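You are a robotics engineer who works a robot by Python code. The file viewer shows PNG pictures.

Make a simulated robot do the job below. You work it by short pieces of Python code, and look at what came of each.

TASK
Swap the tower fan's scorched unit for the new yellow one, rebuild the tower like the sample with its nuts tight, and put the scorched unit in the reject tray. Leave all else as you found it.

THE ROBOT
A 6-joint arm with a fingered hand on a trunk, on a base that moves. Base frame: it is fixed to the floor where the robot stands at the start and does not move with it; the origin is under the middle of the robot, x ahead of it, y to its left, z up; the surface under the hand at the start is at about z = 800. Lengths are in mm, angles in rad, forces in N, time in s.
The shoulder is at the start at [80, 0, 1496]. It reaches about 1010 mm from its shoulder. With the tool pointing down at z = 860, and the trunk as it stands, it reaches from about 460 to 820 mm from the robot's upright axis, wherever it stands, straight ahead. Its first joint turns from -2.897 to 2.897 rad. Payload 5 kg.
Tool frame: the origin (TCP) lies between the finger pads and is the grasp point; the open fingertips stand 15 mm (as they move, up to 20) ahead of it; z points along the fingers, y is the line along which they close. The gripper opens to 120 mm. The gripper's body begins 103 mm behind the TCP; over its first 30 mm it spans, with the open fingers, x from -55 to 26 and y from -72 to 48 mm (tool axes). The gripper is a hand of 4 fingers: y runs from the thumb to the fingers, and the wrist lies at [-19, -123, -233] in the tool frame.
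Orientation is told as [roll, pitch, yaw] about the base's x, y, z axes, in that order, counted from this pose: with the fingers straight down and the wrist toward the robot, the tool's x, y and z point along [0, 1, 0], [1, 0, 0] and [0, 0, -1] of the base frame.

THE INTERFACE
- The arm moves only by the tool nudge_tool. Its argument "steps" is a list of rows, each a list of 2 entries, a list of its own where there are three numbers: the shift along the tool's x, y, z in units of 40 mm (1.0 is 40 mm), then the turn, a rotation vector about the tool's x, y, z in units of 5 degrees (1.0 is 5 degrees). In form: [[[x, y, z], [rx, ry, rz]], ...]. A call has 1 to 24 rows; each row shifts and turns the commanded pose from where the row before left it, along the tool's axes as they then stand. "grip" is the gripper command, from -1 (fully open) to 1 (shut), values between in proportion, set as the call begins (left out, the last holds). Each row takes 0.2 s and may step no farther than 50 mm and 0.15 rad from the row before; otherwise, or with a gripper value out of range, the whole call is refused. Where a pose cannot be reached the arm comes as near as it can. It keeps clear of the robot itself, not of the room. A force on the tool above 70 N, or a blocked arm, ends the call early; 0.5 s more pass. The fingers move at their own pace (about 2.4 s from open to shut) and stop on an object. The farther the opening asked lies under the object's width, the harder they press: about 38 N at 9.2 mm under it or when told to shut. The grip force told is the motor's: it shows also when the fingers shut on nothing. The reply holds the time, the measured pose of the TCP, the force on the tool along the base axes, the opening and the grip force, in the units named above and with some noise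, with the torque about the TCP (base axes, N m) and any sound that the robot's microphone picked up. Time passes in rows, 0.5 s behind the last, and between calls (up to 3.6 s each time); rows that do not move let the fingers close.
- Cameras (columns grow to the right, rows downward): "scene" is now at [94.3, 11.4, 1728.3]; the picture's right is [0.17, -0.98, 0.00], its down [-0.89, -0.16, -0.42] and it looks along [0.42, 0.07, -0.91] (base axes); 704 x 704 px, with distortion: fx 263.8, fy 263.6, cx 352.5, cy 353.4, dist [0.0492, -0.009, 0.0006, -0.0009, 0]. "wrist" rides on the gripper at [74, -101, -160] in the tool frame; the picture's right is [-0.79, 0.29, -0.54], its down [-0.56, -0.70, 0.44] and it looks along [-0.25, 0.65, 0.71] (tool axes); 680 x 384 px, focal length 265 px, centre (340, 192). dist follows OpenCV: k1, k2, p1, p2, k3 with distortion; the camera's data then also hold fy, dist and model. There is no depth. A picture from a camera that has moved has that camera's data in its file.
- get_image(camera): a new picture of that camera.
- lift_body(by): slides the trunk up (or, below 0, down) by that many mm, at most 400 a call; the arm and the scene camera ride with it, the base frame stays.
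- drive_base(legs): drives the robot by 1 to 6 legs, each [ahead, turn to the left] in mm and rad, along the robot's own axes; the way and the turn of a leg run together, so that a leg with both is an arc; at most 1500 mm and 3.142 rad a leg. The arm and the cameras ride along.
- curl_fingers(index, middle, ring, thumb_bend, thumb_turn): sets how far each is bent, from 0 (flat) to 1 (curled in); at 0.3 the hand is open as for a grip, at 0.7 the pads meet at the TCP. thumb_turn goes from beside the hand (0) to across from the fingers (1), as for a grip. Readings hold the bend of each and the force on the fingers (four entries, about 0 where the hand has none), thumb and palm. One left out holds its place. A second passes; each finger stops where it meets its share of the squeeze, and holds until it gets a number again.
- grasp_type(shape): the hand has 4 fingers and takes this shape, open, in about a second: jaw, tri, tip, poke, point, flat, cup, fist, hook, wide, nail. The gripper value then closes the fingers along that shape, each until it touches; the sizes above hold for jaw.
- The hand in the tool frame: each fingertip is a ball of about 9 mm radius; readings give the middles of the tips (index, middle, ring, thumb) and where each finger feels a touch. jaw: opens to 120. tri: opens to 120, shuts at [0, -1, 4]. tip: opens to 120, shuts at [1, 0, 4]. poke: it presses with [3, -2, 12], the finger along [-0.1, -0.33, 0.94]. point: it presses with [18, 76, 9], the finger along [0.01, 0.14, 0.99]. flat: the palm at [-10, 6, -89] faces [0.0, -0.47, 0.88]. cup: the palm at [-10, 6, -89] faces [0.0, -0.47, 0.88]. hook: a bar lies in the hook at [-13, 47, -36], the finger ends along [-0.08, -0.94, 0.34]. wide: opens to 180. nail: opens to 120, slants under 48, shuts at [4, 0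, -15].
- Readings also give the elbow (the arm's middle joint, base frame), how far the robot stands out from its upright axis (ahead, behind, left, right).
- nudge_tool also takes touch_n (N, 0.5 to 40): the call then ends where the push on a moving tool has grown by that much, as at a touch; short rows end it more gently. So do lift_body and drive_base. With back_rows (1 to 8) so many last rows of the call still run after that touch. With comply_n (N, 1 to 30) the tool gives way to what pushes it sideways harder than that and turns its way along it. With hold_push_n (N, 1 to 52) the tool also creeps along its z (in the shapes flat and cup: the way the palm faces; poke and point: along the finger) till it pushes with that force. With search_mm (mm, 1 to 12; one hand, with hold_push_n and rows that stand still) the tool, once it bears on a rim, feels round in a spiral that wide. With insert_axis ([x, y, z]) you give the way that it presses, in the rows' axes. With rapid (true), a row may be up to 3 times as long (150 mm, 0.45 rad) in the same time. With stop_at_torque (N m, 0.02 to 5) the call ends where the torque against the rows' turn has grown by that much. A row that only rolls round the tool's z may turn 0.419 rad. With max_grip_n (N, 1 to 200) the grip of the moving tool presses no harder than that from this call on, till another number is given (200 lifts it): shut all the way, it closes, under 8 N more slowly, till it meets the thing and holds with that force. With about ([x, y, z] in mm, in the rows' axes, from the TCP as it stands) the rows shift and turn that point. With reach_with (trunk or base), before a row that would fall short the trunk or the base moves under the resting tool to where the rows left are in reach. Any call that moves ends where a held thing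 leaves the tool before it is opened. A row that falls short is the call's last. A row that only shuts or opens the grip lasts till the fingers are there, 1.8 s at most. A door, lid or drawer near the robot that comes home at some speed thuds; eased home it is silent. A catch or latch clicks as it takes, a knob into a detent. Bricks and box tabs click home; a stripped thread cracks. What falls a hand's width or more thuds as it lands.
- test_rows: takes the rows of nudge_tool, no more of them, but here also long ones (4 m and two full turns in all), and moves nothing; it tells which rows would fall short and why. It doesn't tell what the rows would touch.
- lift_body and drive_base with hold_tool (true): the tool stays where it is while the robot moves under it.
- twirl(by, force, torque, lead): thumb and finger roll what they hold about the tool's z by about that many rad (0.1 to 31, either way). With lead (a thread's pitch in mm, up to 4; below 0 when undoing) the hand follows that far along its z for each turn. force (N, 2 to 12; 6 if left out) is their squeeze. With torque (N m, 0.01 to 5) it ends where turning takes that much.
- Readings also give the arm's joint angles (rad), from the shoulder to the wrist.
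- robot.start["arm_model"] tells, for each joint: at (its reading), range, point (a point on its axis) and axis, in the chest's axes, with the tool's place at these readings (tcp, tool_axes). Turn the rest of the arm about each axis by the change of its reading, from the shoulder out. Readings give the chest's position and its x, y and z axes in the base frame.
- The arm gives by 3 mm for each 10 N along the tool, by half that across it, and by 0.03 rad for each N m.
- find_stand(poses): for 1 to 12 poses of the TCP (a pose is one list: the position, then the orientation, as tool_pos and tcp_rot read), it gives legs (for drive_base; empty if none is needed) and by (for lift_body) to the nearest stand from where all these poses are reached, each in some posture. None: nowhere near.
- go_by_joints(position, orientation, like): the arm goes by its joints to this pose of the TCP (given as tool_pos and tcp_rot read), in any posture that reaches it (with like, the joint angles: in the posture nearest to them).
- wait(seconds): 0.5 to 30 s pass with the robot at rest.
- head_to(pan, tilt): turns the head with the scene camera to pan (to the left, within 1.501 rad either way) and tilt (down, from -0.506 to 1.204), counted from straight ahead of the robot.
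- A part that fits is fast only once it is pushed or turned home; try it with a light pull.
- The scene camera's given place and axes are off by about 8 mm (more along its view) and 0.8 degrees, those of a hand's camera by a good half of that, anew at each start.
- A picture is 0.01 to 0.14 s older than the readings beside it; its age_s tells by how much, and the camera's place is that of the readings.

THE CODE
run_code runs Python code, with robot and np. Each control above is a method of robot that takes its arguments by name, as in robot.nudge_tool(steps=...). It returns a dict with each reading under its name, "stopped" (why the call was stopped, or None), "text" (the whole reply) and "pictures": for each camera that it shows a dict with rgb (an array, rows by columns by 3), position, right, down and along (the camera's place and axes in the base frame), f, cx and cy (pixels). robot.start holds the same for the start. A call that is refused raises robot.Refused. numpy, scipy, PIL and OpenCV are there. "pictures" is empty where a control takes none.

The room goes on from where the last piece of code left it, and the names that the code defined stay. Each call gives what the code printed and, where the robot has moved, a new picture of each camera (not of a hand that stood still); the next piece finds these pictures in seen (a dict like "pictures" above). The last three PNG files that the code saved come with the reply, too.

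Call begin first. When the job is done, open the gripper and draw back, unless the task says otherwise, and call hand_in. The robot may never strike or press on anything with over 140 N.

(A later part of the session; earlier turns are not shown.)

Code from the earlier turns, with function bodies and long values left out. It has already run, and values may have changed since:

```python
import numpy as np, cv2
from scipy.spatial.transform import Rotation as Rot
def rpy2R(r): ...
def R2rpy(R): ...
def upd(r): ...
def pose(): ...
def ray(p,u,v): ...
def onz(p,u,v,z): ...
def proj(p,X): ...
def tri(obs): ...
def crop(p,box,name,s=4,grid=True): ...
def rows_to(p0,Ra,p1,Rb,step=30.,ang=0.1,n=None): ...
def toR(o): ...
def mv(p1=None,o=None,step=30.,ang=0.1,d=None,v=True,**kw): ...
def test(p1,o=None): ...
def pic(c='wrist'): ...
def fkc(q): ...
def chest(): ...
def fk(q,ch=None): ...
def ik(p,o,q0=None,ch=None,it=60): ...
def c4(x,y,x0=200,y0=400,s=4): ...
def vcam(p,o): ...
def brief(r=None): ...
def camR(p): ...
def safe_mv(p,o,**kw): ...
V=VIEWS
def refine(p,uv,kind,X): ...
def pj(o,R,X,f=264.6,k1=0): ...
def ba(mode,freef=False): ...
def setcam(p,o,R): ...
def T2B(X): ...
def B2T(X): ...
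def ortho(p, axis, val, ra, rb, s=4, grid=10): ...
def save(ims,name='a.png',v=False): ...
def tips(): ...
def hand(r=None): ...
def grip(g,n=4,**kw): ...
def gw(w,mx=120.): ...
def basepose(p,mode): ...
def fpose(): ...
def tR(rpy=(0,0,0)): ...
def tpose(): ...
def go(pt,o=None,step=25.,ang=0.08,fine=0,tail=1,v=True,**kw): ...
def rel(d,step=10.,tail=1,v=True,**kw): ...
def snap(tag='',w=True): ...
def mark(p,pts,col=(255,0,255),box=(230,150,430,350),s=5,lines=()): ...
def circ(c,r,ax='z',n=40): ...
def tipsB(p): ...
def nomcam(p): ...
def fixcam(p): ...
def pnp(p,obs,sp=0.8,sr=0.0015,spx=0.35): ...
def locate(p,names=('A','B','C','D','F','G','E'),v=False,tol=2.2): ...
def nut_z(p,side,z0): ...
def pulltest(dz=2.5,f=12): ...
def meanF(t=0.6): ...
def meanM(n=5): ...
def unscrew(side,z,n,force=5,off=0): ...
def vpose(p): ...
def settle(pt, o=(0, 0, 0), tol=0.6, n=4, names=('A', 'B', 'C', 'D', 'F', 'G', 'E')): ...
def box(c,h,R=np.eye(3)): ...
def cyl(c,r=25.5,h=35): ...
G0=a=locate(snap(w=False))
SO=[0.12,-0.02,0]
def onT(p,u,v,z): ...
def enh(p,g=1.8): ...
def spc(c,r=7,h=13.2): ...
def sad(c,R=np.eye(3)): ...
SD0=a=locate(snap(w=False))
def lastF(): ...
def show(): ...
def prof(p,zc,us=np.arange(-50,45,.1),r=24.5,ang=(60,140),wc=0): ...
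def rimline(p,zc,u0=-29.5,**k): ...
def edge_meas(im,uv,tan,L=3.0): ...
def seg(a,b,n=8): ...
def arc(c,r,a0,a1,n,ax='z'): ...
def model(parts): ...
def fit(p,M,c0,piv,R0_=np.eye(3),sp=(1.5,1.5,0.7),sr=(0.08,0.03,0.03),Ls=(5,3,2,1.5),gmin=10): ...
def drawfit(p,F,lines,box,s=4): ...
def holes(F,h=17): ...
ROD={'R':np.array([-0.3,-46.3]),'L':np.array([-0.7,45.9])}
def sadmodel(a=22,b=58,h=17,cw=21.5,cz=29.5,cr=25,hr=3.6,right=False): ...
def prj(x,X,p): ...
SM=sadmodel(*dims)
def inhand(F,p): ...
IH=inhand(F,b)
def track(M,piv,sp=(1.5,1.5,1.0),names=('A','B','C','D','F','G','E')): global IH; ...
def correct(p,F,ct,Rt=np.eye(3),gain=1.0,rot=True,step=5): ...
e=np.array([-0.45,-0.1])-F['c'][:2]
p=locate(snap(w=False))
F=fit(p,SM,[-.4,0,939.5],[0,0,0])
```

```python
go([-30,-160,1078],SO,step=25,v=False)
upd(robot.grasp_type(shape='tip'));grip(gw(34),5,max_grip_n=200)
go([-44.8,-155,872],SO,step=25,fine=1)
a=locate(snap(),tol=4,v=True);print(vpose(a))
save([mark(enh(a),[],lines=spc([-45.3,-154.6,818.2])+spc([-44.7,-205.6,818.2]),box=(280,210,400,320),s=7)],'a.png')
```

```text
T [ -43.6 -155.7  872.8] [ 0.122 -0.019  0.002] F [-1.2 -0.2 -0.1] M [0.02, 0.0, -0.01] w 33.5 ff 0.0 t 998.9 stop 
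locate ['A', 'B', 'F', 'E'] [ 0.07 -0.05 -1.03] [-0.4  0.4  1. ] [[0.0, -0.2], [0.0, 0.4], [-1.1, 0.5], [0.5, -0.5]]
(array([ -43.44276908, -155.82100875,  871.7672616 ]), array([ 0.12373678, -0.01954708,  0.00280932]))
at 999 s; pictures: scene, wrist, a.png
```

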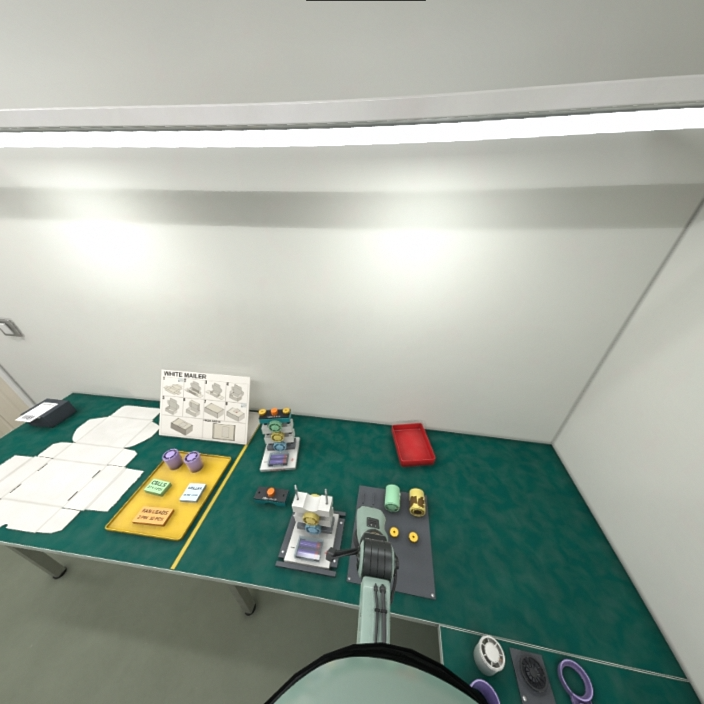

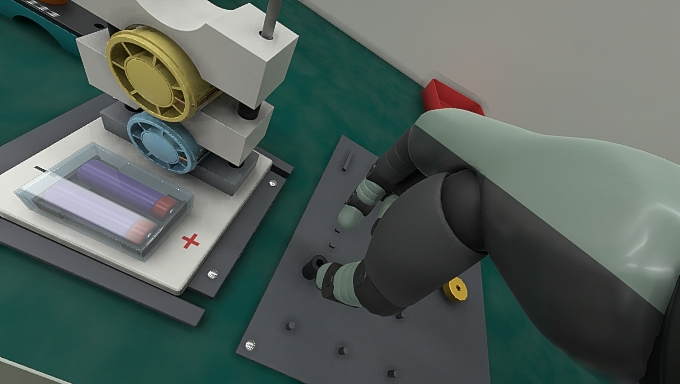

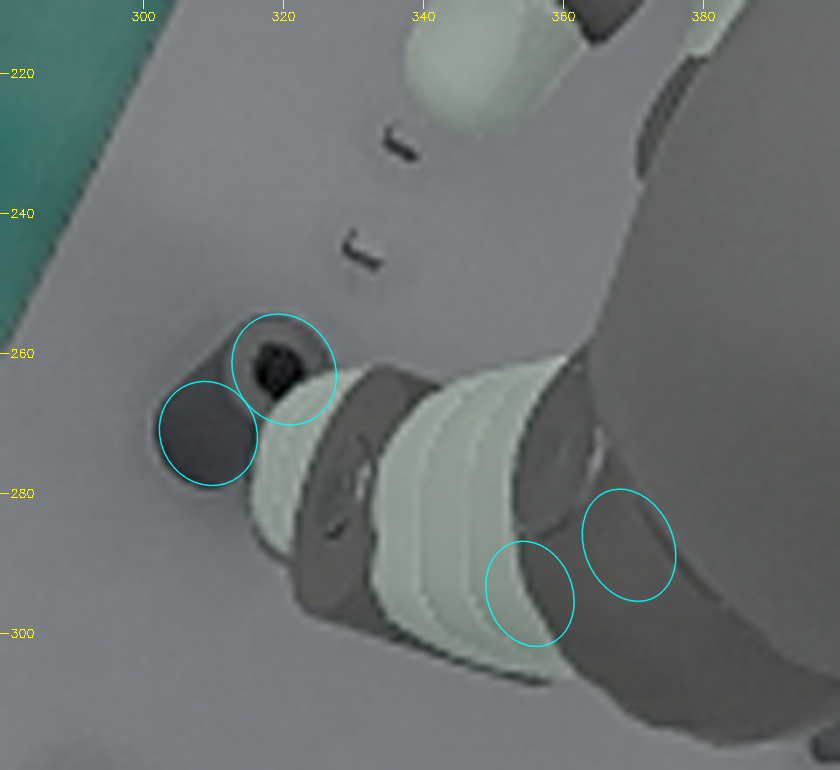

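```python
def spmodel(r=7.1,h=13.2,ri=3.45):
    a=np.radians(57);e=np.array([r*np.cos(a),r*np.sin(a),0])
    return model([arc([0,0,h],r,-110,50,12),arc([0,0,h],ri,-130,130,12),seg(e+[0,0,h],e-[0,0,h],10),arc([0,0,-h],r,62,105,3)])
SPM=spmodel()
def fitsp(p,c,R=np.eye(3),sp=(1.5,1.5,.3),sr=(.05,.05,1e-4)): return fit(enh(p,1.8),SPM,np.array(c,float),[0,0,4],R,sp=sp,sr=sr,Ls=(2.5,1.5,1.2),gmin=3)
def spl(F,r=7.1,h=13.2): return [T2B(B2T(circ([0,0,z_],r))@F['R'].T+F['c']) for z_ in(h,-h)]
def foot(F,h=13.2): return (F['c']-F['R'][:,2]*h).round(2)
def pick_spacer(c0):
    global IH
    go([c0[0]+0.5,c0[1]-0.6,826.8],SO,step=5,touch_n=2.5,fine=1)
    a=locate(snap(w=False),tol=4);Fa=fitsp(a,[*c0,818.2],sr=(1e-4,1e-4,1e-4));print('before',Fa['c'].round(2),Fa['rms'].round(2),vpose(a)[0].round(1))
    e=Fa['c'][:2]+[0,-0.8]-vpose(a)[0][:2]
    assert np.abs(e).max()<4
    if np.abs(e).max()>0.7: rel([*e,0],v=False)
    grip(1,8,max_grip_n=2.5);show();b=locate(snap(w=False),tol=4);Fb=fitsp(b,Fa['c']);IH=inhand(Fb,b);print('held',Fb['c'].round(2),Fb['rv'].round(3),Fb['rms'].round(2),(Fb['c']-vpose(b)[0]).round(1))
    rel([0,0,16],step=2,v=False);rel([0,0,30],step=10,v=False)
    return [drawfit(enh(x),F,spl(F),np.array([310,220,365,270]),7) for x,F in((a,Fa),(b,Fb))]
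def track_sp():
    p=locate(snap(w=False));t,o=vpose(p);R=rpy2R(o);F=fitsp(p,t+R@IH[0],R@IH[1]);print('sp',F['c'].round(2),F['rv'].round(3),F['rms'].round(2),F['n'],'foot',foot(F),'tcp',t.round(1));return p,F
tl=pick_spacer([-45.3,-154.6])
go([-35,-158,1064],SO,step=25,v=False)
go([0,45.3,1064],SO,step=20)
p,F=track_sp();e=np.r_[ROD['L'],1033]-foot(F);rel(e,step=4,v=False)
p,F=track_sp()
save(tl+[drawfit(enh(p),F,spl(F)+[circ([*ROD['L'],1028.5],2.5)],np.array([310,220,365,270]),7)])
```

```text
T [ -44.4 -155.6  825.8] [ 0.115 -0.019  0.001] F [0.4 0.8 0.4] M [0.02, 0.01, 0.03] w 33.5 ff 0.0 t 1002.4 stop 
before [ -45.84 -153.76  818.21] 0.14 [ -43.3 -155.2  824.6]
T [ -46.2 -155.4  826.3] [ 0.116 -0.02   0.001] F [0.9 0.  0.4] M [-0.01, -0.01, 0.0] w 9.3 ff 2.6 t 1005.8 stop 
held [ -46.24 -154.95  818.25] [ 0.023 -0.06   0.   ] 0.16 [-0.9  0.9 -6.3]
T [  -3.2   45.2 1063.2] [ 0.121 -0.017  0.001] F [-0.5 -0.5  0.9] M [0.0, 0.0, 0.0] w 9.9 ff 1.7 t 1013.6 stop 
sp [  -4.19   44.77 1056.3 ] [ 0.024 -0.052 -0.003] 0.18 37 foot [  -3.51   45.09 1043.13] tcp [  -2.2   44.2 1062.6]
sp [   0.62   46.01 1045.82] [ 0.022 -0.051 -0.003] 0.2 37 foot [   1.3    46.31 1032.64] tcp [   2.6   45.4 1052.1]
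at 1015 s; pictures: scene, wrist, a.png
```

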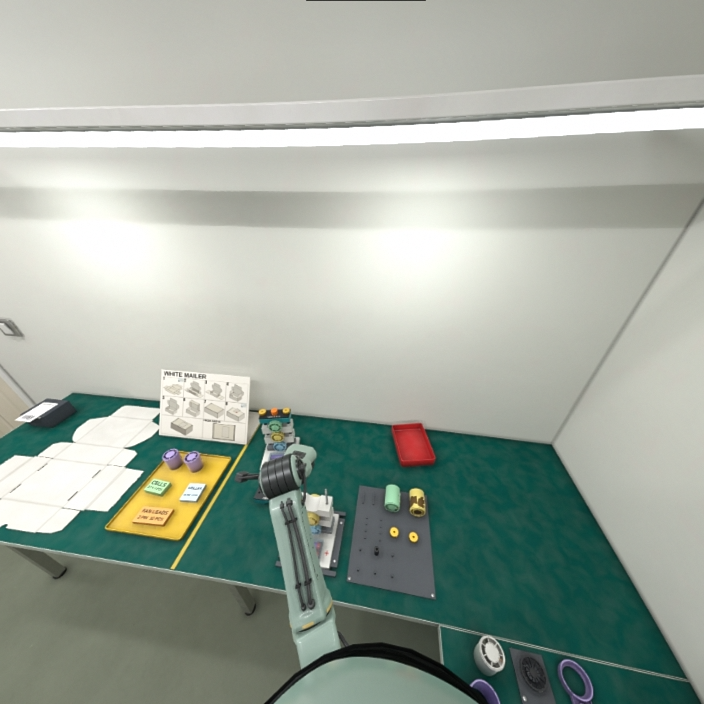

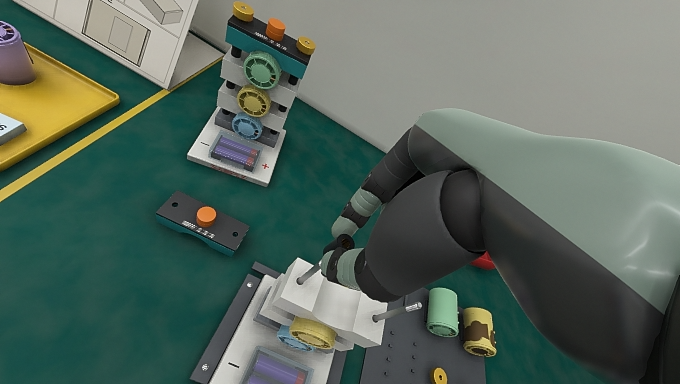

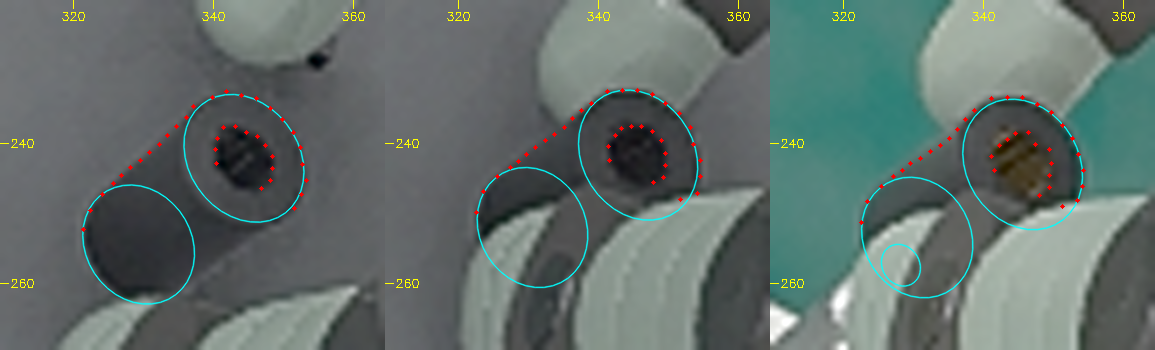

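```python
def align_sp(side,zf=1031.5,tol=0.45,n=7,rot=True):
    p,F=track_sp()
    if rot:
        z=F['R'][:,2];ax=np.cross(z,[0,0,1]);Rt=Rot.from_rotvec(ax).as_matrix()@F['R']
        correct(p,F,[*ROD[side],zf+15],Rt);p,F=track_sp()
    for k in range(n):
        e=np.r_[ROD[side],zf]-foot(F)
        if np.linalg.norm(e[:2])<tol and abs(e[2])<1.5: break
        rel(e*[.65,.65,.7],step=2,v=False);p,F=track_sp()
    return p,F
p,F=align_sp('L')
r=rel([0,0,-10],step=0.7,touch_n=1.2,tail=0);print(meanF())
q,G=track_sp()
save([drawfit(enh(x),H,spl(H)+[circ([*ROD['L'],1028.5],2.5)],np.array([305,220,365,280]),8) for x,H in((p,F),(q,G))])
```

```text
sp [   0.63   46.02 1045.83] [ 0.022 -0.054 -0.003] 0.25 37 foot [   1.34   46.32 1032.65] tcp [   2.6   45.4 1052.1]
sp [  -0.85   46.37 1047.57] [ 0.002 -0.011 -0.004] 0.16 37 foot [  -0.71   46.41 1034.38] tcp [   1.3   45.8 1053.8]
sp [  -0.35   45.42 1045.13] [ 0.003 -0.009 -0.004] 0.14 37 foot [  -0.23   45.45 1031.93] tcp [   1.8   44.9 1051.4]
sp [  -0.47   45.75 1044.2 ] [ 0.002 -0.012 -0.004] 0.17 37 foot [  -0.31   45.77 1031.  ] tcp [   1.7   45.2 1050.5]
T [   0.3   45.  1040.9] [ 0.097  0.035 -0.001] F [ 0.6  0.3 -0.1] M [0.0, 0.0, 0.02] w 9.9 ff 2.4 t 1020.0 stop 
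[-0.02129482 -0.13873187  0.05      ]
sp [  -1.02   45.31 1034.03] [ 0.02  -0.025 -0.004] 0.17 37 foot [  -0.69   45.58 1020.83] tcp [   1.    44.7 1040.3]
at 1021 s; pictures: scene, wrist, a.png
```

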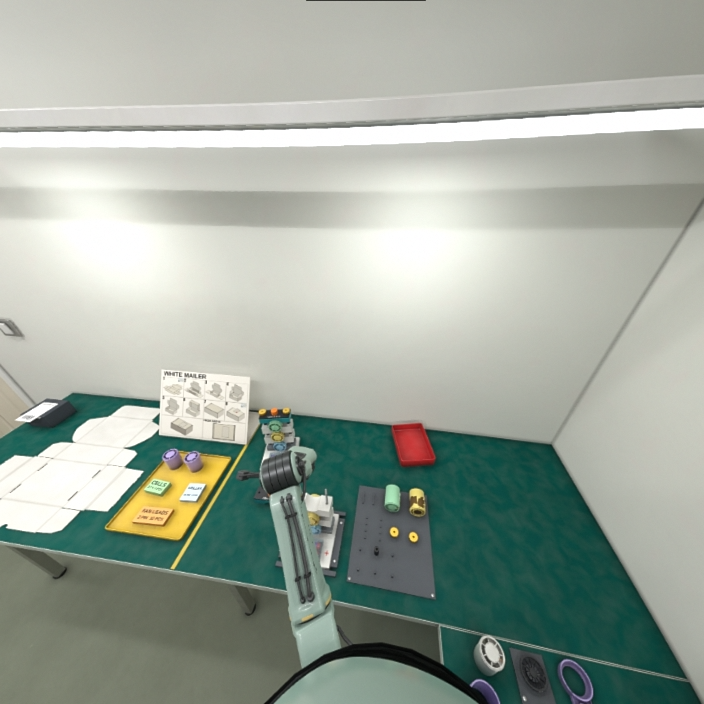

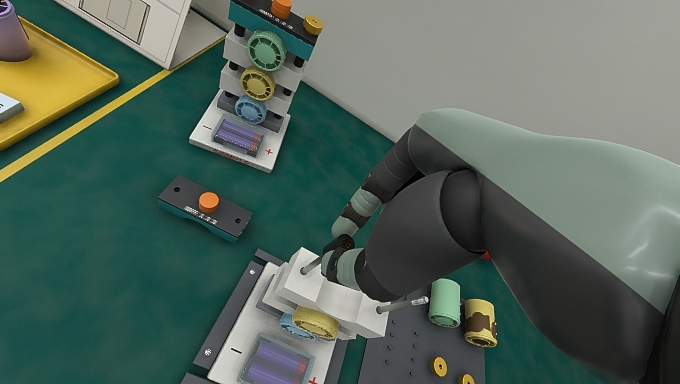

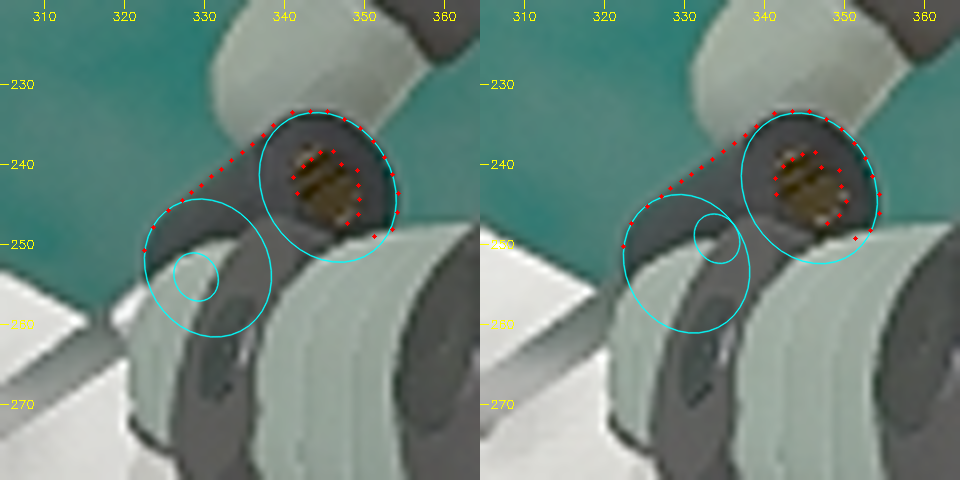

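```python
def slide_down_sp(G):
    for k in range(6):
        rem=foot(G)[2]-956.4
        if rem<5: break
        f=lastF();d=np.clip(np.where(np.abs(f[:2])>0.5,f[:2]*0.7,0),-1,1)
        r=rel([d[0],d[1],-min(20,rem-3)],step=2,tail=3,touch_n=2)
        q,G=track_sp()
        if r['stopped']: return q,G
    r=rel([0,0,-6],step=0.7,touch_n=1.2,tail=0);print(meanF())
    return track_sp()
q,G=slide_down_sp(G)
assert foot(G)[2]<959
grip(gw(32),4);a=locate(snap(w=False));Fa=fitsp(a,[*ROD['L'],969.6],sr=(1e-4,)*3);print(Fa['c'].round(2),Fa['rms'])
rel([0,0,60],step=5,touch_n=3);rel([0,0,40],step=10,v=False)
save([drawfit(enh(x),H,spl(H),np.array([305,210,385,280]),7) for x,H in((q,G),(a,Fa))])
```

```text
T [  -0.2   45.8 1020.3] [ 0.097  0.035 -0.   ] F [ 0.2  0.3 -0.1] M [-0.03, 0.01, 0.02] w 10.0 ff 2.0 t 1023.4 stop 
sp [  -1.14   45.61 1013.5 ] [-0.006  0.009 -0.004] 0.2 37 foot [  -1.26   45.53 1000.3 ] tcp [   0.8   45.  1019.8]
T [   2.1   45.5 1002. ] [ 0.099  0.034 -0.001] F [-0.4  0.7  0.2] M [-0.01, 0.02, -0.01] w 9.9 ff 2.6 t 1026.2 stop 
sp [ -0.15  45.21 994.25] [-0.02  -0.007 -0.004] 0.24 37 foot [ -0.07  44.95 981.06] tcp [   2.3   44.4 1000.6]
T [  1.7  46.1 981.9] [0.098 0.034 0.   ] F [-0.2  0.2 -0.2] M [-0.04, 0.0, 0.05] w 9.9 ff 2.7 t 1029.2 stop 
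sp [ -0.38  45.53 974.55] [ 0.001  0.008 -0.003] 0.22 36 foot [ -0.49  45.53 961.35] tcp [  1.6  44.9 980.9]
T [  1.3  46.1 976.9] [ 0.099  0.035 -0.002] F [-0.3  0.1  0.8] M [0.01, 0.01, 0.0] w 10.0 ff 2.6 t 1031.5 stop stopped in row 9: the force on the tool changed by
[-0.11717921  0.03961101  0.8       ]
sp [  0.05  45.56 970.04] [-0.002 -0.01  -0.004] 0.19 35 foot [  0.19  45.54 956.84] tcp [  2.   45.2 976.3]
[ -0.19  45.57 969.64] 0.20089231693582632
T [  -0.1   46.1 1037.9] [ 0.098  0.034 -0.002] F [ 0.   0.1 -0.3] M [-0.02, 0.03, 0.0] w 29.7 ff 0.1 t 1037.2 stop
at 1038 s; pictures: scene, wrist, a.png
```

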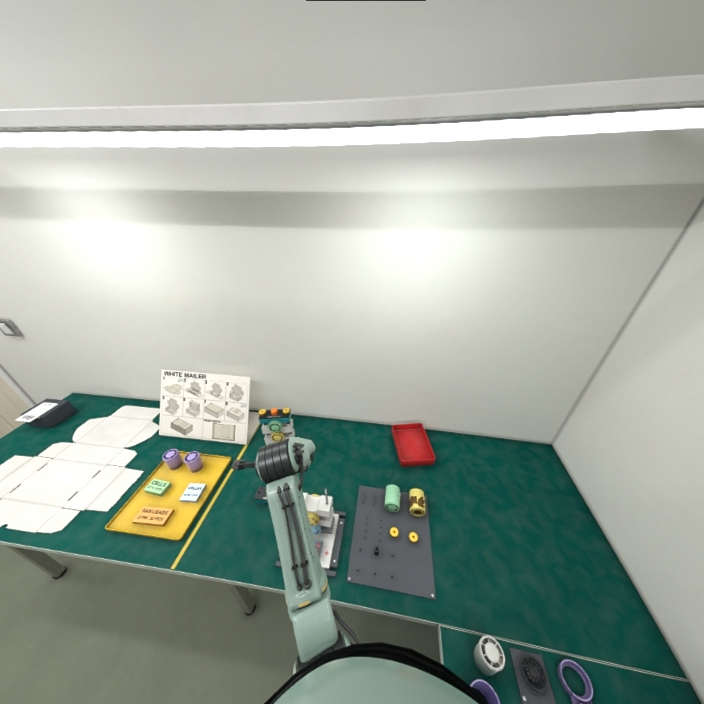

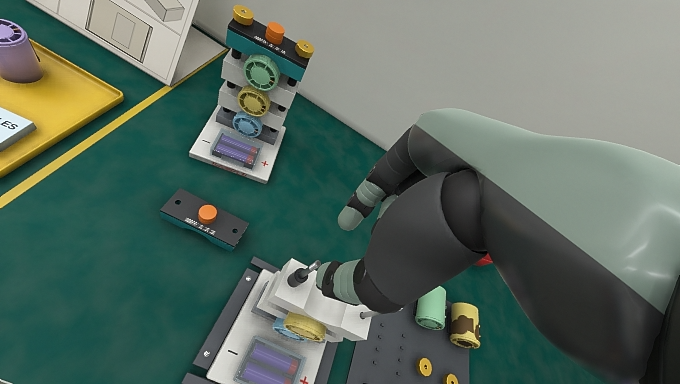

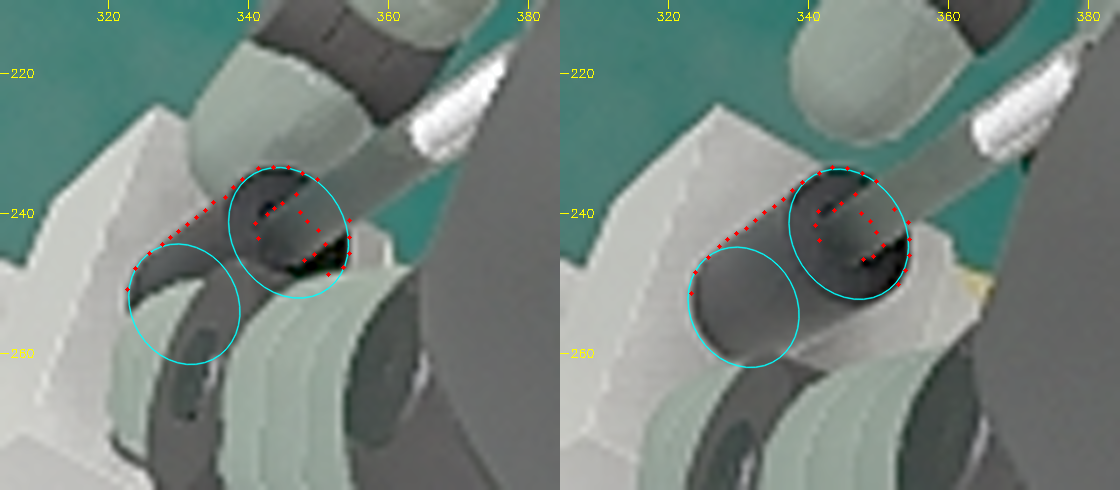

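```python
grip(gw(36),2,max_grip_n=200)
go([-30,-200,1078],SO,step=25,v=False)
go([-44.8,-205.8,866],SO,step=25,fine=1)
a=locate(snap(),tol=4);Fa=fitsp(a,[-44.7,-205.6,818.2],sr=(1e-4,)*3);print(Fa['c'].round(2),Fa['rms'],Fa['n'])
save(drawfit(enh(a),Fa,spl(Fa),np.array([290,220,365,290]),7),'b.png')
assert np.linalg.norm(Fa['c'][:2]-[-44.7,-205.6])<2 and Fa['rms']<0.4 and Fa['n']>28
tl=pick_spacer(Fa['c'][:2])
go([-35,-200,1064],SO,step=25,v=False)
go([0,-46.8,1064],SO,step=20)
p,F=align_sp('R')
save(tl+[drawfit(enh(p),F,spl(F)+[circ([*ROD['R'],1028.5],2.5)],np.array([310,220,365,270]),7)])
```

```text
T [ -43.7 -204.6  866.8] [ 0.116 -0.017 -0.001] F [-1.2  0.6  0. ] M [-0.01, -0.03, -0.01] w 32.4 ff 0.1 t 1045.0 stop 
[ -44.54 -205.29  818.23] 0.1769186994119959 37
T [ -44.9 -205.8  826.3] [ 0.122 -0.021 -0.004] F [-0.5 -0.2  0.1] M [-0.01, 0.02, 0.02] w 32.4 ff 0.1 t 1048.1 stop 
before [ -44.3  -205.15  818.24] 0.11 [ -44.7 -205.3  825.4]
T [ -44.5 -206.3  826.1] [ 0.124 -0.02  -0.003] F [0.5 0.4 0.1] M [0.0, -0.03, -0.01] w 6.9 ff 2.1 t 1051.2 stop 
held [ -45.67 -205.58  818.23] [ 0.048 -0.02   0.   ] 0.13 [-1.7  0.7 -7.6]
T [  -1.6  -48.7 1064.3] [ 0.12  -0.021  0.001] F [ 0.3 -0.2  0. ] M [0.0, 0.01, 0.01] w 6.5 ff 2.4 t 1058.5 stop 
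sp [  -4.4   -48.07 1056.16] [-0.008 -0.003  0.003] 0.2 37 foot [  -4.35  -48.17 1042.96] tcp [  -2.2  -48.1 1063.8]
sp [  -0.53  -45.52 1045.99] [0.004 0.006 0.004] 0.23 37 foot [  -0.6   -45.47 1032.79] tcp [   1.8  -45.6 1053.6]
sp [   0.6   -46.17 1045.79] [ 0.046 -0.032  0.005] 0.3 37 foot [   1.01  -45.56 1032.61] tcp [   2.6  -46.5 1053.4]
sp [  -0.16  -47.82 1044.38] [ 0.032 -0.024  0.004] 0.38 37 foot [   0.15  -47.39 1031.19] tcp [   1.7  -47.4 1052. ]
sp [  -0.34  -46.73 1045.02] [ 0.031 -0.024  0.004] 0.36 37 foot [  -0.03  -46.32 1031.83] tcp [   1.5  -46.3 1052.6]
at 1061 s; pictures: scene, wrist, b.png, a.png
```

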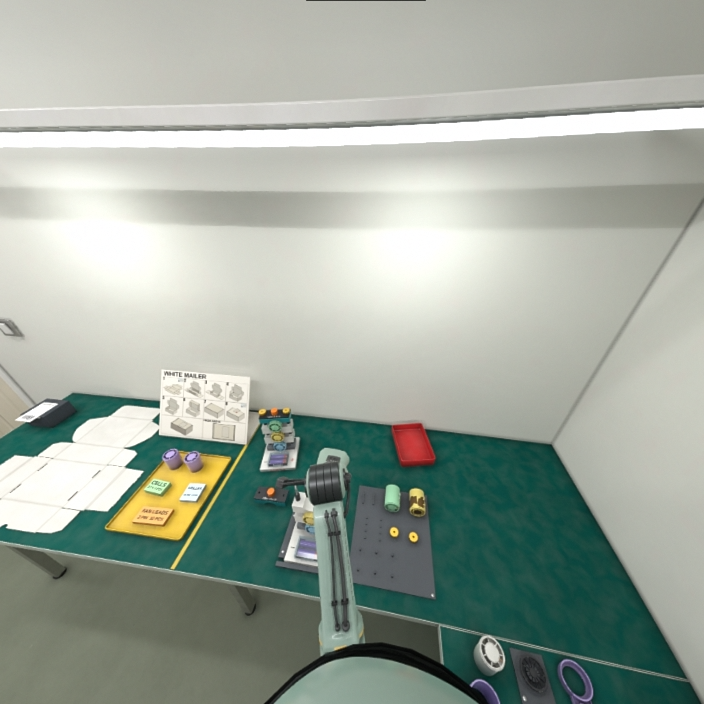

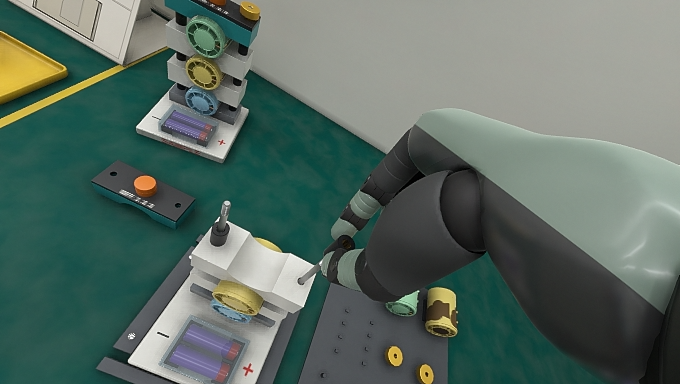

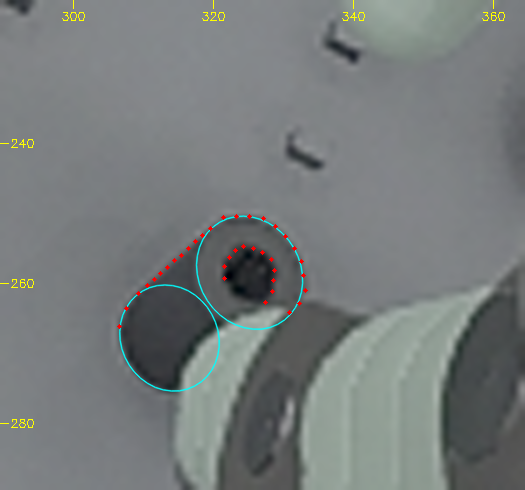

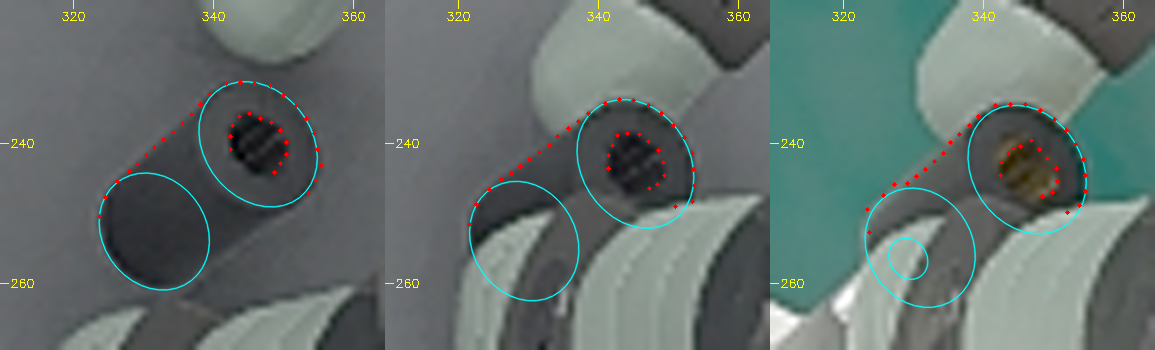

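```python
r=rel([-0.3,0,-10],step=0.7,touch_n=1.2,tail=0);print(meanF())
q,G=track_sp()
save([drawfit(enh(x,1.3),H,spl(H)+[circ([*ROD['R'],1028.5],2.5)],np.array([305,220,365,280]),8) for x,H in((p,F),(q,G))])
```

```text
T [   2.4  -46.3 1042.9] [ 0.129 -0.019  0.003] F [ 0.1 -0.5  0.1] M [-0.02, -0.03, -0.03] w 6.6 ff 2.7 t 1064.5 stop 
[ 0.14436007 -0.32273855 -0.09      ]
sp [   0.42  -46.41 1034.83] [ 0.04  -0.039  0.004] 0.22 37 foot [   0.93  -45.88 1021.65] tcp [   2.1  -46.7 1042.4]
at 1065 s; pictures: scene, wrist, a.png
```

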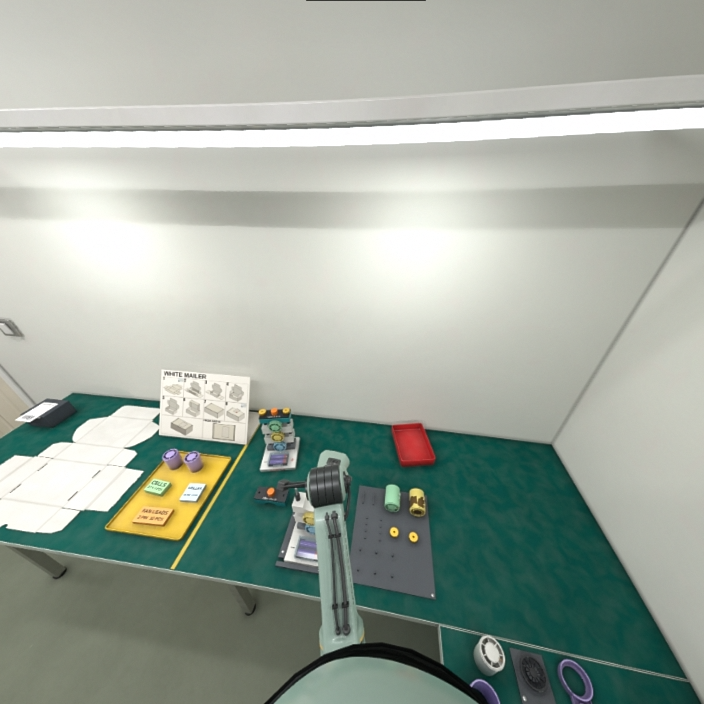

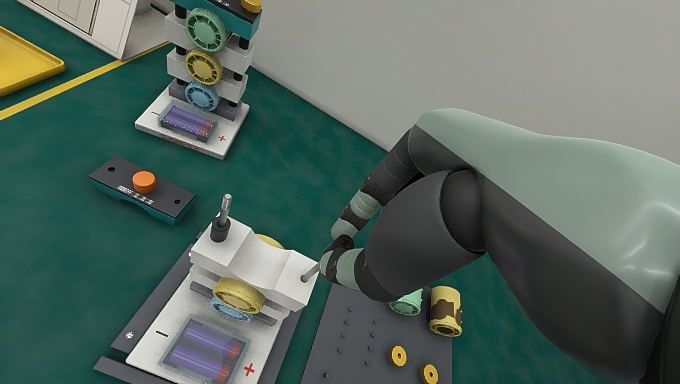

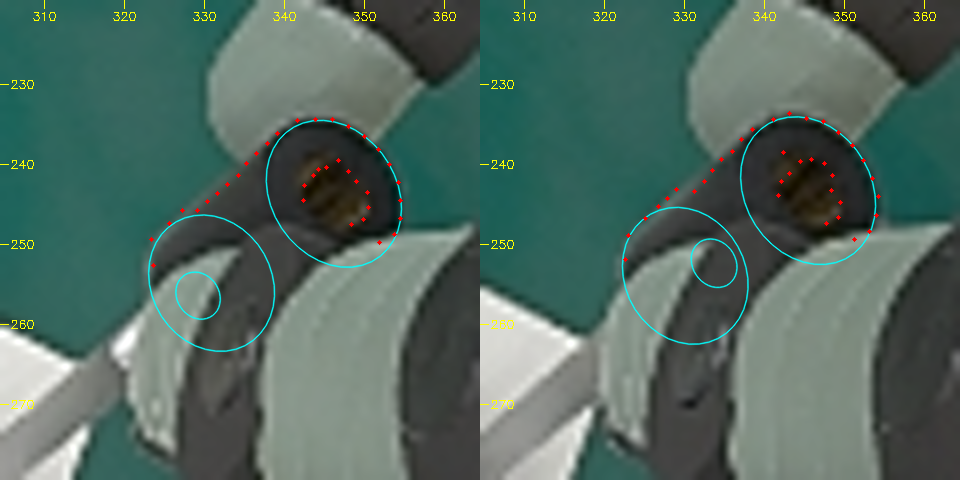

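```python
q,G=slide_down_sp(G)
assert foot(G)[2]<959
grip(gw(32),4);a=locate(snap(w=False));Fa=fitsp(a,[*ROD['R'],969.6],sr=(1e-4,)*3);print(Fa['c'].round(2),Fa['rms'])
rel([0,0,60],step=5,touch_n=3);rel([0,0,42],step=10,v=False)
save([drawfit(enh(x),H,spl(H),np.array([305,210,385,280]),7) for x,H in((q,G),(a,Fa))])
go([60,-200,1078],[0,0,0],step=25,v=False)
upd(robot.grasp_type(shape='tri'));grip(gw(92),3,max_grip_n=200)
go([70,-290,910],[0,-0.25,0.2],step=25,v=False);a=locate(snap(),v=True)
GO=[-0.21,-0.015,0]
go([120,-249,910],GO,step=20,fine=1);b=snap()
save([ortho(a,'u',84,(200,380),(800,865),s=6)],'b.png')
save(mark(b,[],lines=cyl([118,-249.3,831],24.7,34),box=(210,170,400,340),s=4),'c.png')
```

```text
T [   2.1  -47.3 1020.9] [ 0.128 -0.017  0.002] F [-0.   0.2 -0.1] M [0.01, 0.02, 0.02] w 6.6 ff 2.8 t 1067.9 stop 
sp [   1.68  -46.42 1013.88] [ 0.019 -0.097  0.006] 0.31 37 foot [   2.96  -46.17 1000.74] tcp [   2.9  -46.7 1021.5]
T [   3.   -47.6 1002.3] [ 0.129 -0.021  0.003] F [-0.5  1.5  0.2] M [0.05, 0.0, -0.01] w 6.6 ff 2.4 t 1070.7 stop 
sp [  0.79 -47.8  994.59] [-0.009 -0.008  0.005] 0.21 37 foot [  0.9  -47.91 981.39] tcp [   2.8  -48.1 1002.2]
T [  2.3 -46.3 981.5] [ 0.13  -0.019  0.003] F [ 0.1 -0.1  0.4] M [0.0, -0.02, -0.05] w 6.6 ff 2.6 t 1073.7 stop 
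sp [  0.92 -46.74 973.4 ] [ 0.011 -0.003  0.005] 0.14 35 foot [  0.96 -46.59 960.2 ] tcp [  2.8 -46.1 981. ]
T [  2.  -46.5 976.9] [ 0.129 -0.02   0.002] F [-1.2 -0.8  1.8] M [0.02, 0.03, 0.0] w 7.1 ff 2.0 t 1076.2 stop stopped in row 9: the force on the tool changed by
[ 0.10206387 -0.34940373  0.71      ]
sp [  0.77 -46.22 968.88] [-0.013 -0.029  0.006] 0.3 36 foot [  1.15 -46.39 955.69] tcp [  2.5 -46.  976.5]
[ -0.59 -45.97 969.63] 0.329024618582575
T [   1.5  -45.  1036.1] [ 0.129 -0.018  0.004] F [-0.4  0.7 -0.6] M [0.0, -0.01, 0.01] w 32.0 ff 0.1 t 1082.0 stop 
locate ['B'] [0. 0. 0.] [0. 0. 0.] [[-1.2, 0.7]]
T [ 120.  -249.7  909.8] [-0.21  -0.017  0.002] F [ 0.  -0.7 -0.5] M [0.01, 0.05, -0.01] w 91.4 ff 0.1 t 1092.3 stop
at 1093 s; pictures: scene, wrist, a.png, b.png, c.png
```

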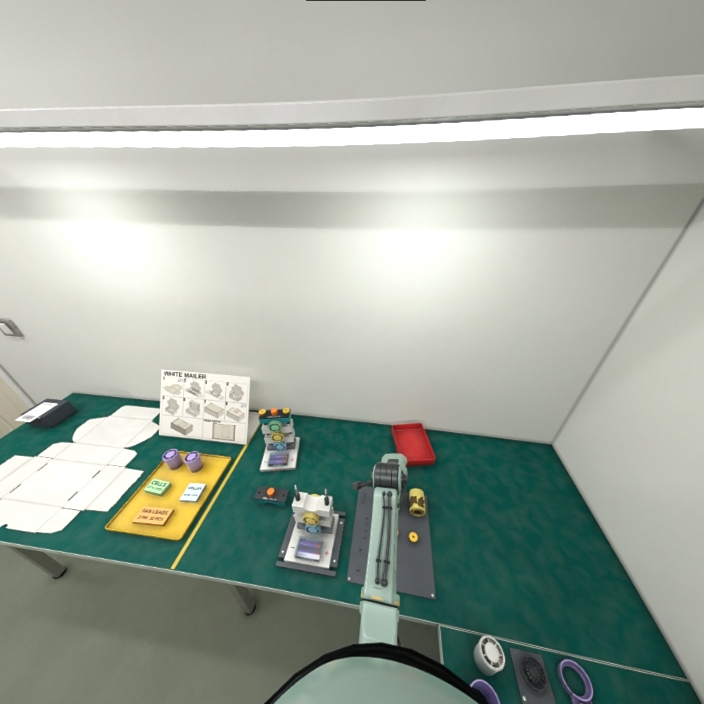

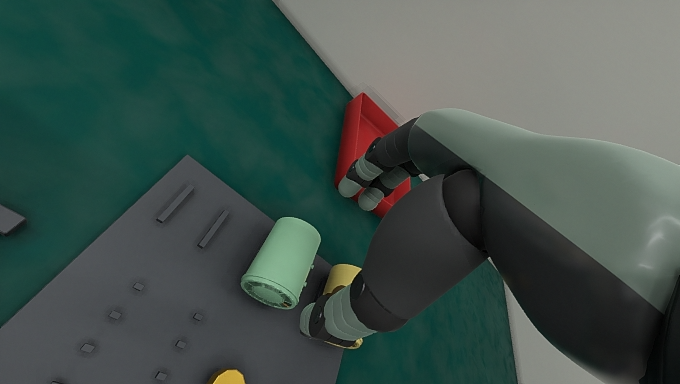

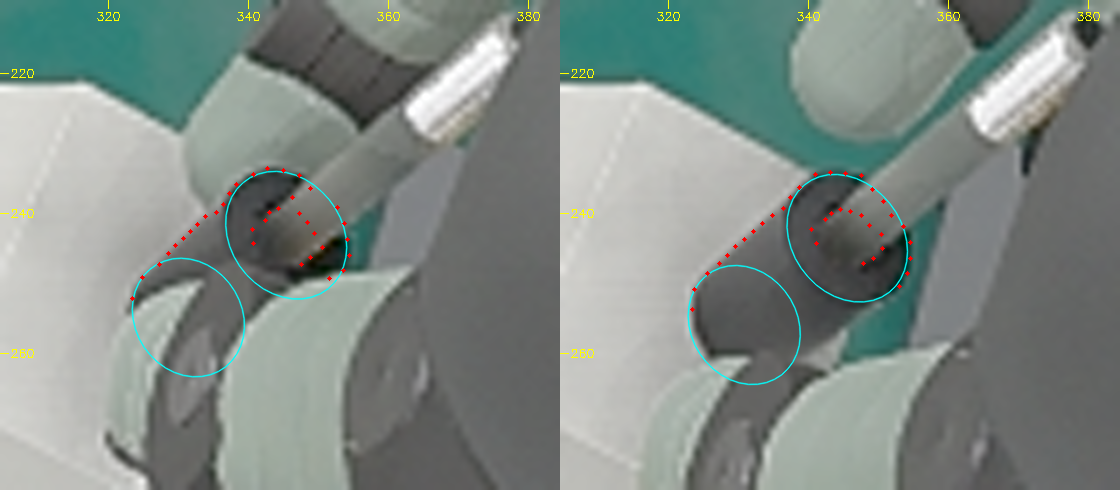

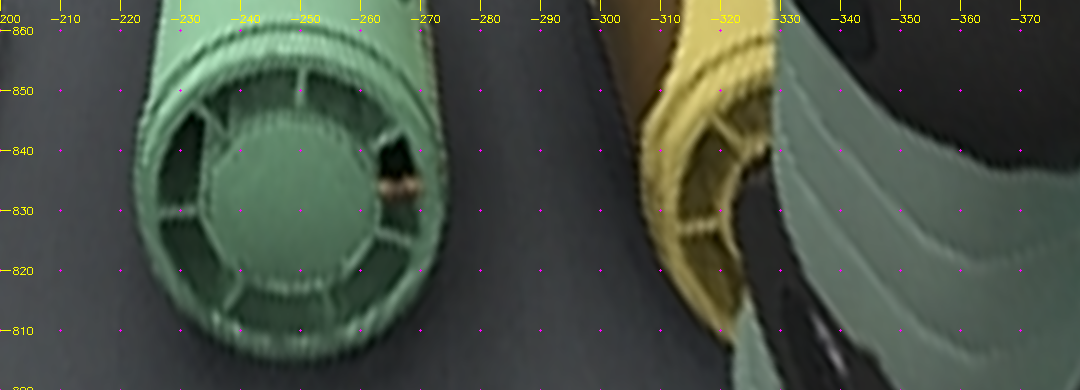

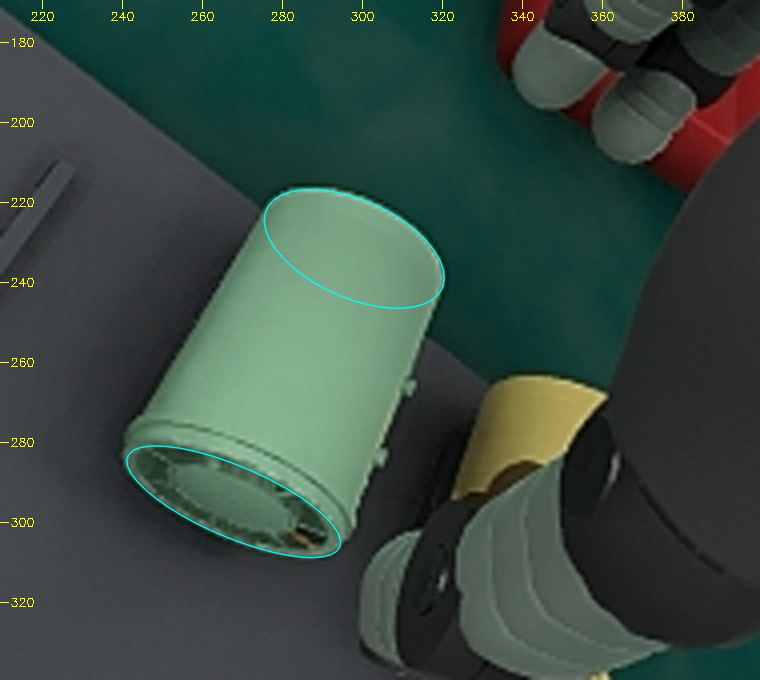

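```python
go([120.6,-247,841],GO,step=6,touch_n=3,fine=2)
grip(1,8,max_grip_n=8);show();hand();b=snap(w=False);print(vpose(b))
rel([0,0,8],step=2,tail=2);rel([0,0,30],step=6,v=False)
GO2=[-0.10,-0.015,0]
go([119,-245,1085],GO2,step=22,v=False)
go([3,1,1085],GO2,step=20)
go([3,1.3,1000],GO2,step=5,touch_n=2.5)
c=settle([2.2,1,988],GO2,tol=0.8,n=3)
dz=vpose(c)[0][2]-978.3
print(rimline(c,968.5+dz,ang=(80,140)),rimline(G0,968.5,u0=-42,ang=(80,140)))
save([mark(x,[],lines=cyl(cc,24.7,34),box=(260,170,400,330),s=4) for x,cc in ((G0,[-12.3,0,968.5]),(c,[0,0,968.5+dz]))])
```

```text
T [ 119.9 -246.5  840.3] [-0.211 -0.016  0.004] F [-0.3 -0.3 -0.3] M [-0.02, 0.0, 0.0] w 91.4 ff 0.0 t 1097.3 stop 
T [ 120.8 -246.8  840.1] [-0.21  -0.015  0.002] F [ 0.2 -0.   0.2] M [0.02, 0.01, 0.0] w 62.8 ff 7.9 t 1100.0 stop 
tri w 62.8 ff 7.9 bend [0.49, 0.49, 1.0, 0.49, 1.0] tips [[10.9, 40.4, 4.6], [-10.9, 39.3, 5.3], [-33.4, -6.2, -78.4], [-0.6, -41.5, 3.8]] forces [4.0, 3.7, 0.1, 0.1, 7.7, 0.1]
(array([ 120.40655731, -246.82453672,  839.94884716]), array([-0.21053515, -0.01497417,  0.00192332]))
T [ 121.3 -246.2  849.6] [-0.21  -0.017  0.002] F [ 0.3 -0.3 -0.4] M [0.02, -0.02, -0.02] w 62.8 ff 7.9 t 1101.3 stop 
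T [   2.7    0.  1084.7] [-0.097 -0.009  0.01 ] F [0.1 0.6 0.4] M [0.03, 0.01, 0.01] w 62.3 ff 7.9 t 1108.7 stop 
T [   3.5    2.5 1000.4] [-0.097 -0.016 -0.008] F [-0.3  0.2 -1.3] M [0.03, 0.02, 0.02] w 62.3 ff 7.8 t 1112.5 stop 
settled 3 [  2.3   0.7 987.9] [-0.097 -0.016  0.001]
(np.float64(-27.6), np.float64(-41.4)) (np.float64(-42.1), np.float64(-35.1))
at 1115 s; pictures: scene, wrist, a.png
```

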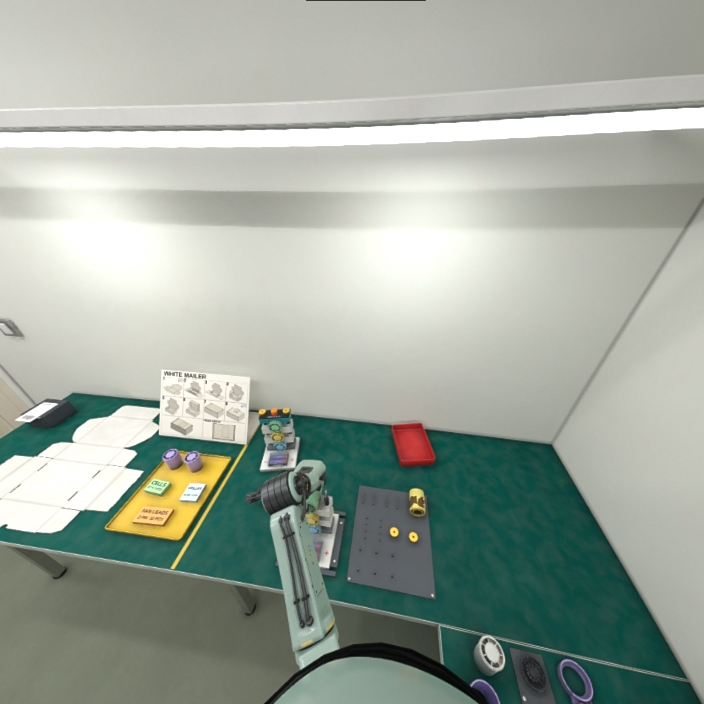

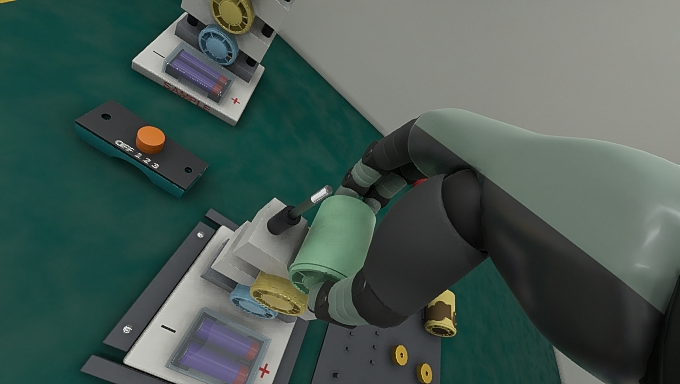

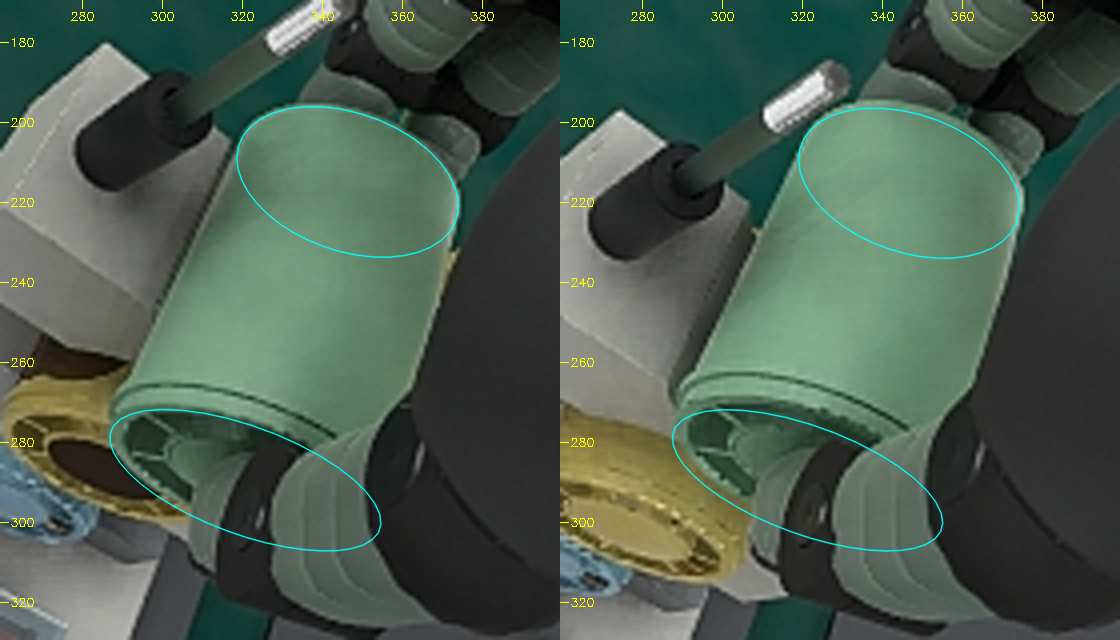

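```python
rel([-2.3,0,-3],step=1,v=False)
r=rel([0,0,-11],step=0.8,touch_n=1.8,tail=0);print(meanF())
for k in range(4):
    a=locate(snap(w=False));u_,q_=rimline(a,968.5,ang=(80,140));print(vpose(a)[0].round(1),u_,q_)
    assert vpose(a)[0][2]<980.5
    if abs(u_+30.8)<0.6: break
    rel([np.clip(-30.8-u_,-2,2)*0.8,0,0],step=1,tail=2)
grip(gw(90),5);b=locate(snap(w=False));print(rimline(b,968.5,ang=(80,140)))
rel([0,0,50],step=5,touch_n=3);c=locate(snap(w=False));print(rimline(c,968.5))
rel([0,0,55],step=10,v=False)
go([-60,-70,1085],[0,-0.15,0.25],step=20,v=False);d=locate(snap(),v=True);print(rimline(d,968.5))
save([ortho(x,'u',-34,(-45,45),(810,1000),s=5) for x in (V[2],d)],'a.png')
```

```text
T [  0.3   1.2 977.7] [-0.097 -0.018  0.001] F [ 0.3  0.4 -0.5] M [0.02, -0.01, 0.03] w 62.3 ff 7.4 t 1118.8 stop stopped in row 11: the force on the tool changed b
[ 0.1629341  -0.46470687  0.24      ]
[ -0.2   1.  977.1] -30.7 -44.3
(np.float64(-31.9), np.float64(-42.6))
T [  -0.3    0.8 1027.6] [-0.097 -0.016  0.001] F [0.4 0.8 0.1] M [0.03, 0.03, -0.01] w 89.4 ff 0.0 t 1124.0 stop 
(np.float64(-32.4), np.float64(-28.9))
locate ['A', 'B', 'C', 'F', 'G'] [-0.13  0.1  -0.46] [-0.   0.1 -0.5] [[-0.1, -0.4], [0.2, -0.2], [0.1, 0.4], [-0.7, 0.2], [0.2, 0.1]]
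(np.float64(-31.8), np.float64(-25.2))
at 1128 s; pictures: scene, wrist, a.png
```

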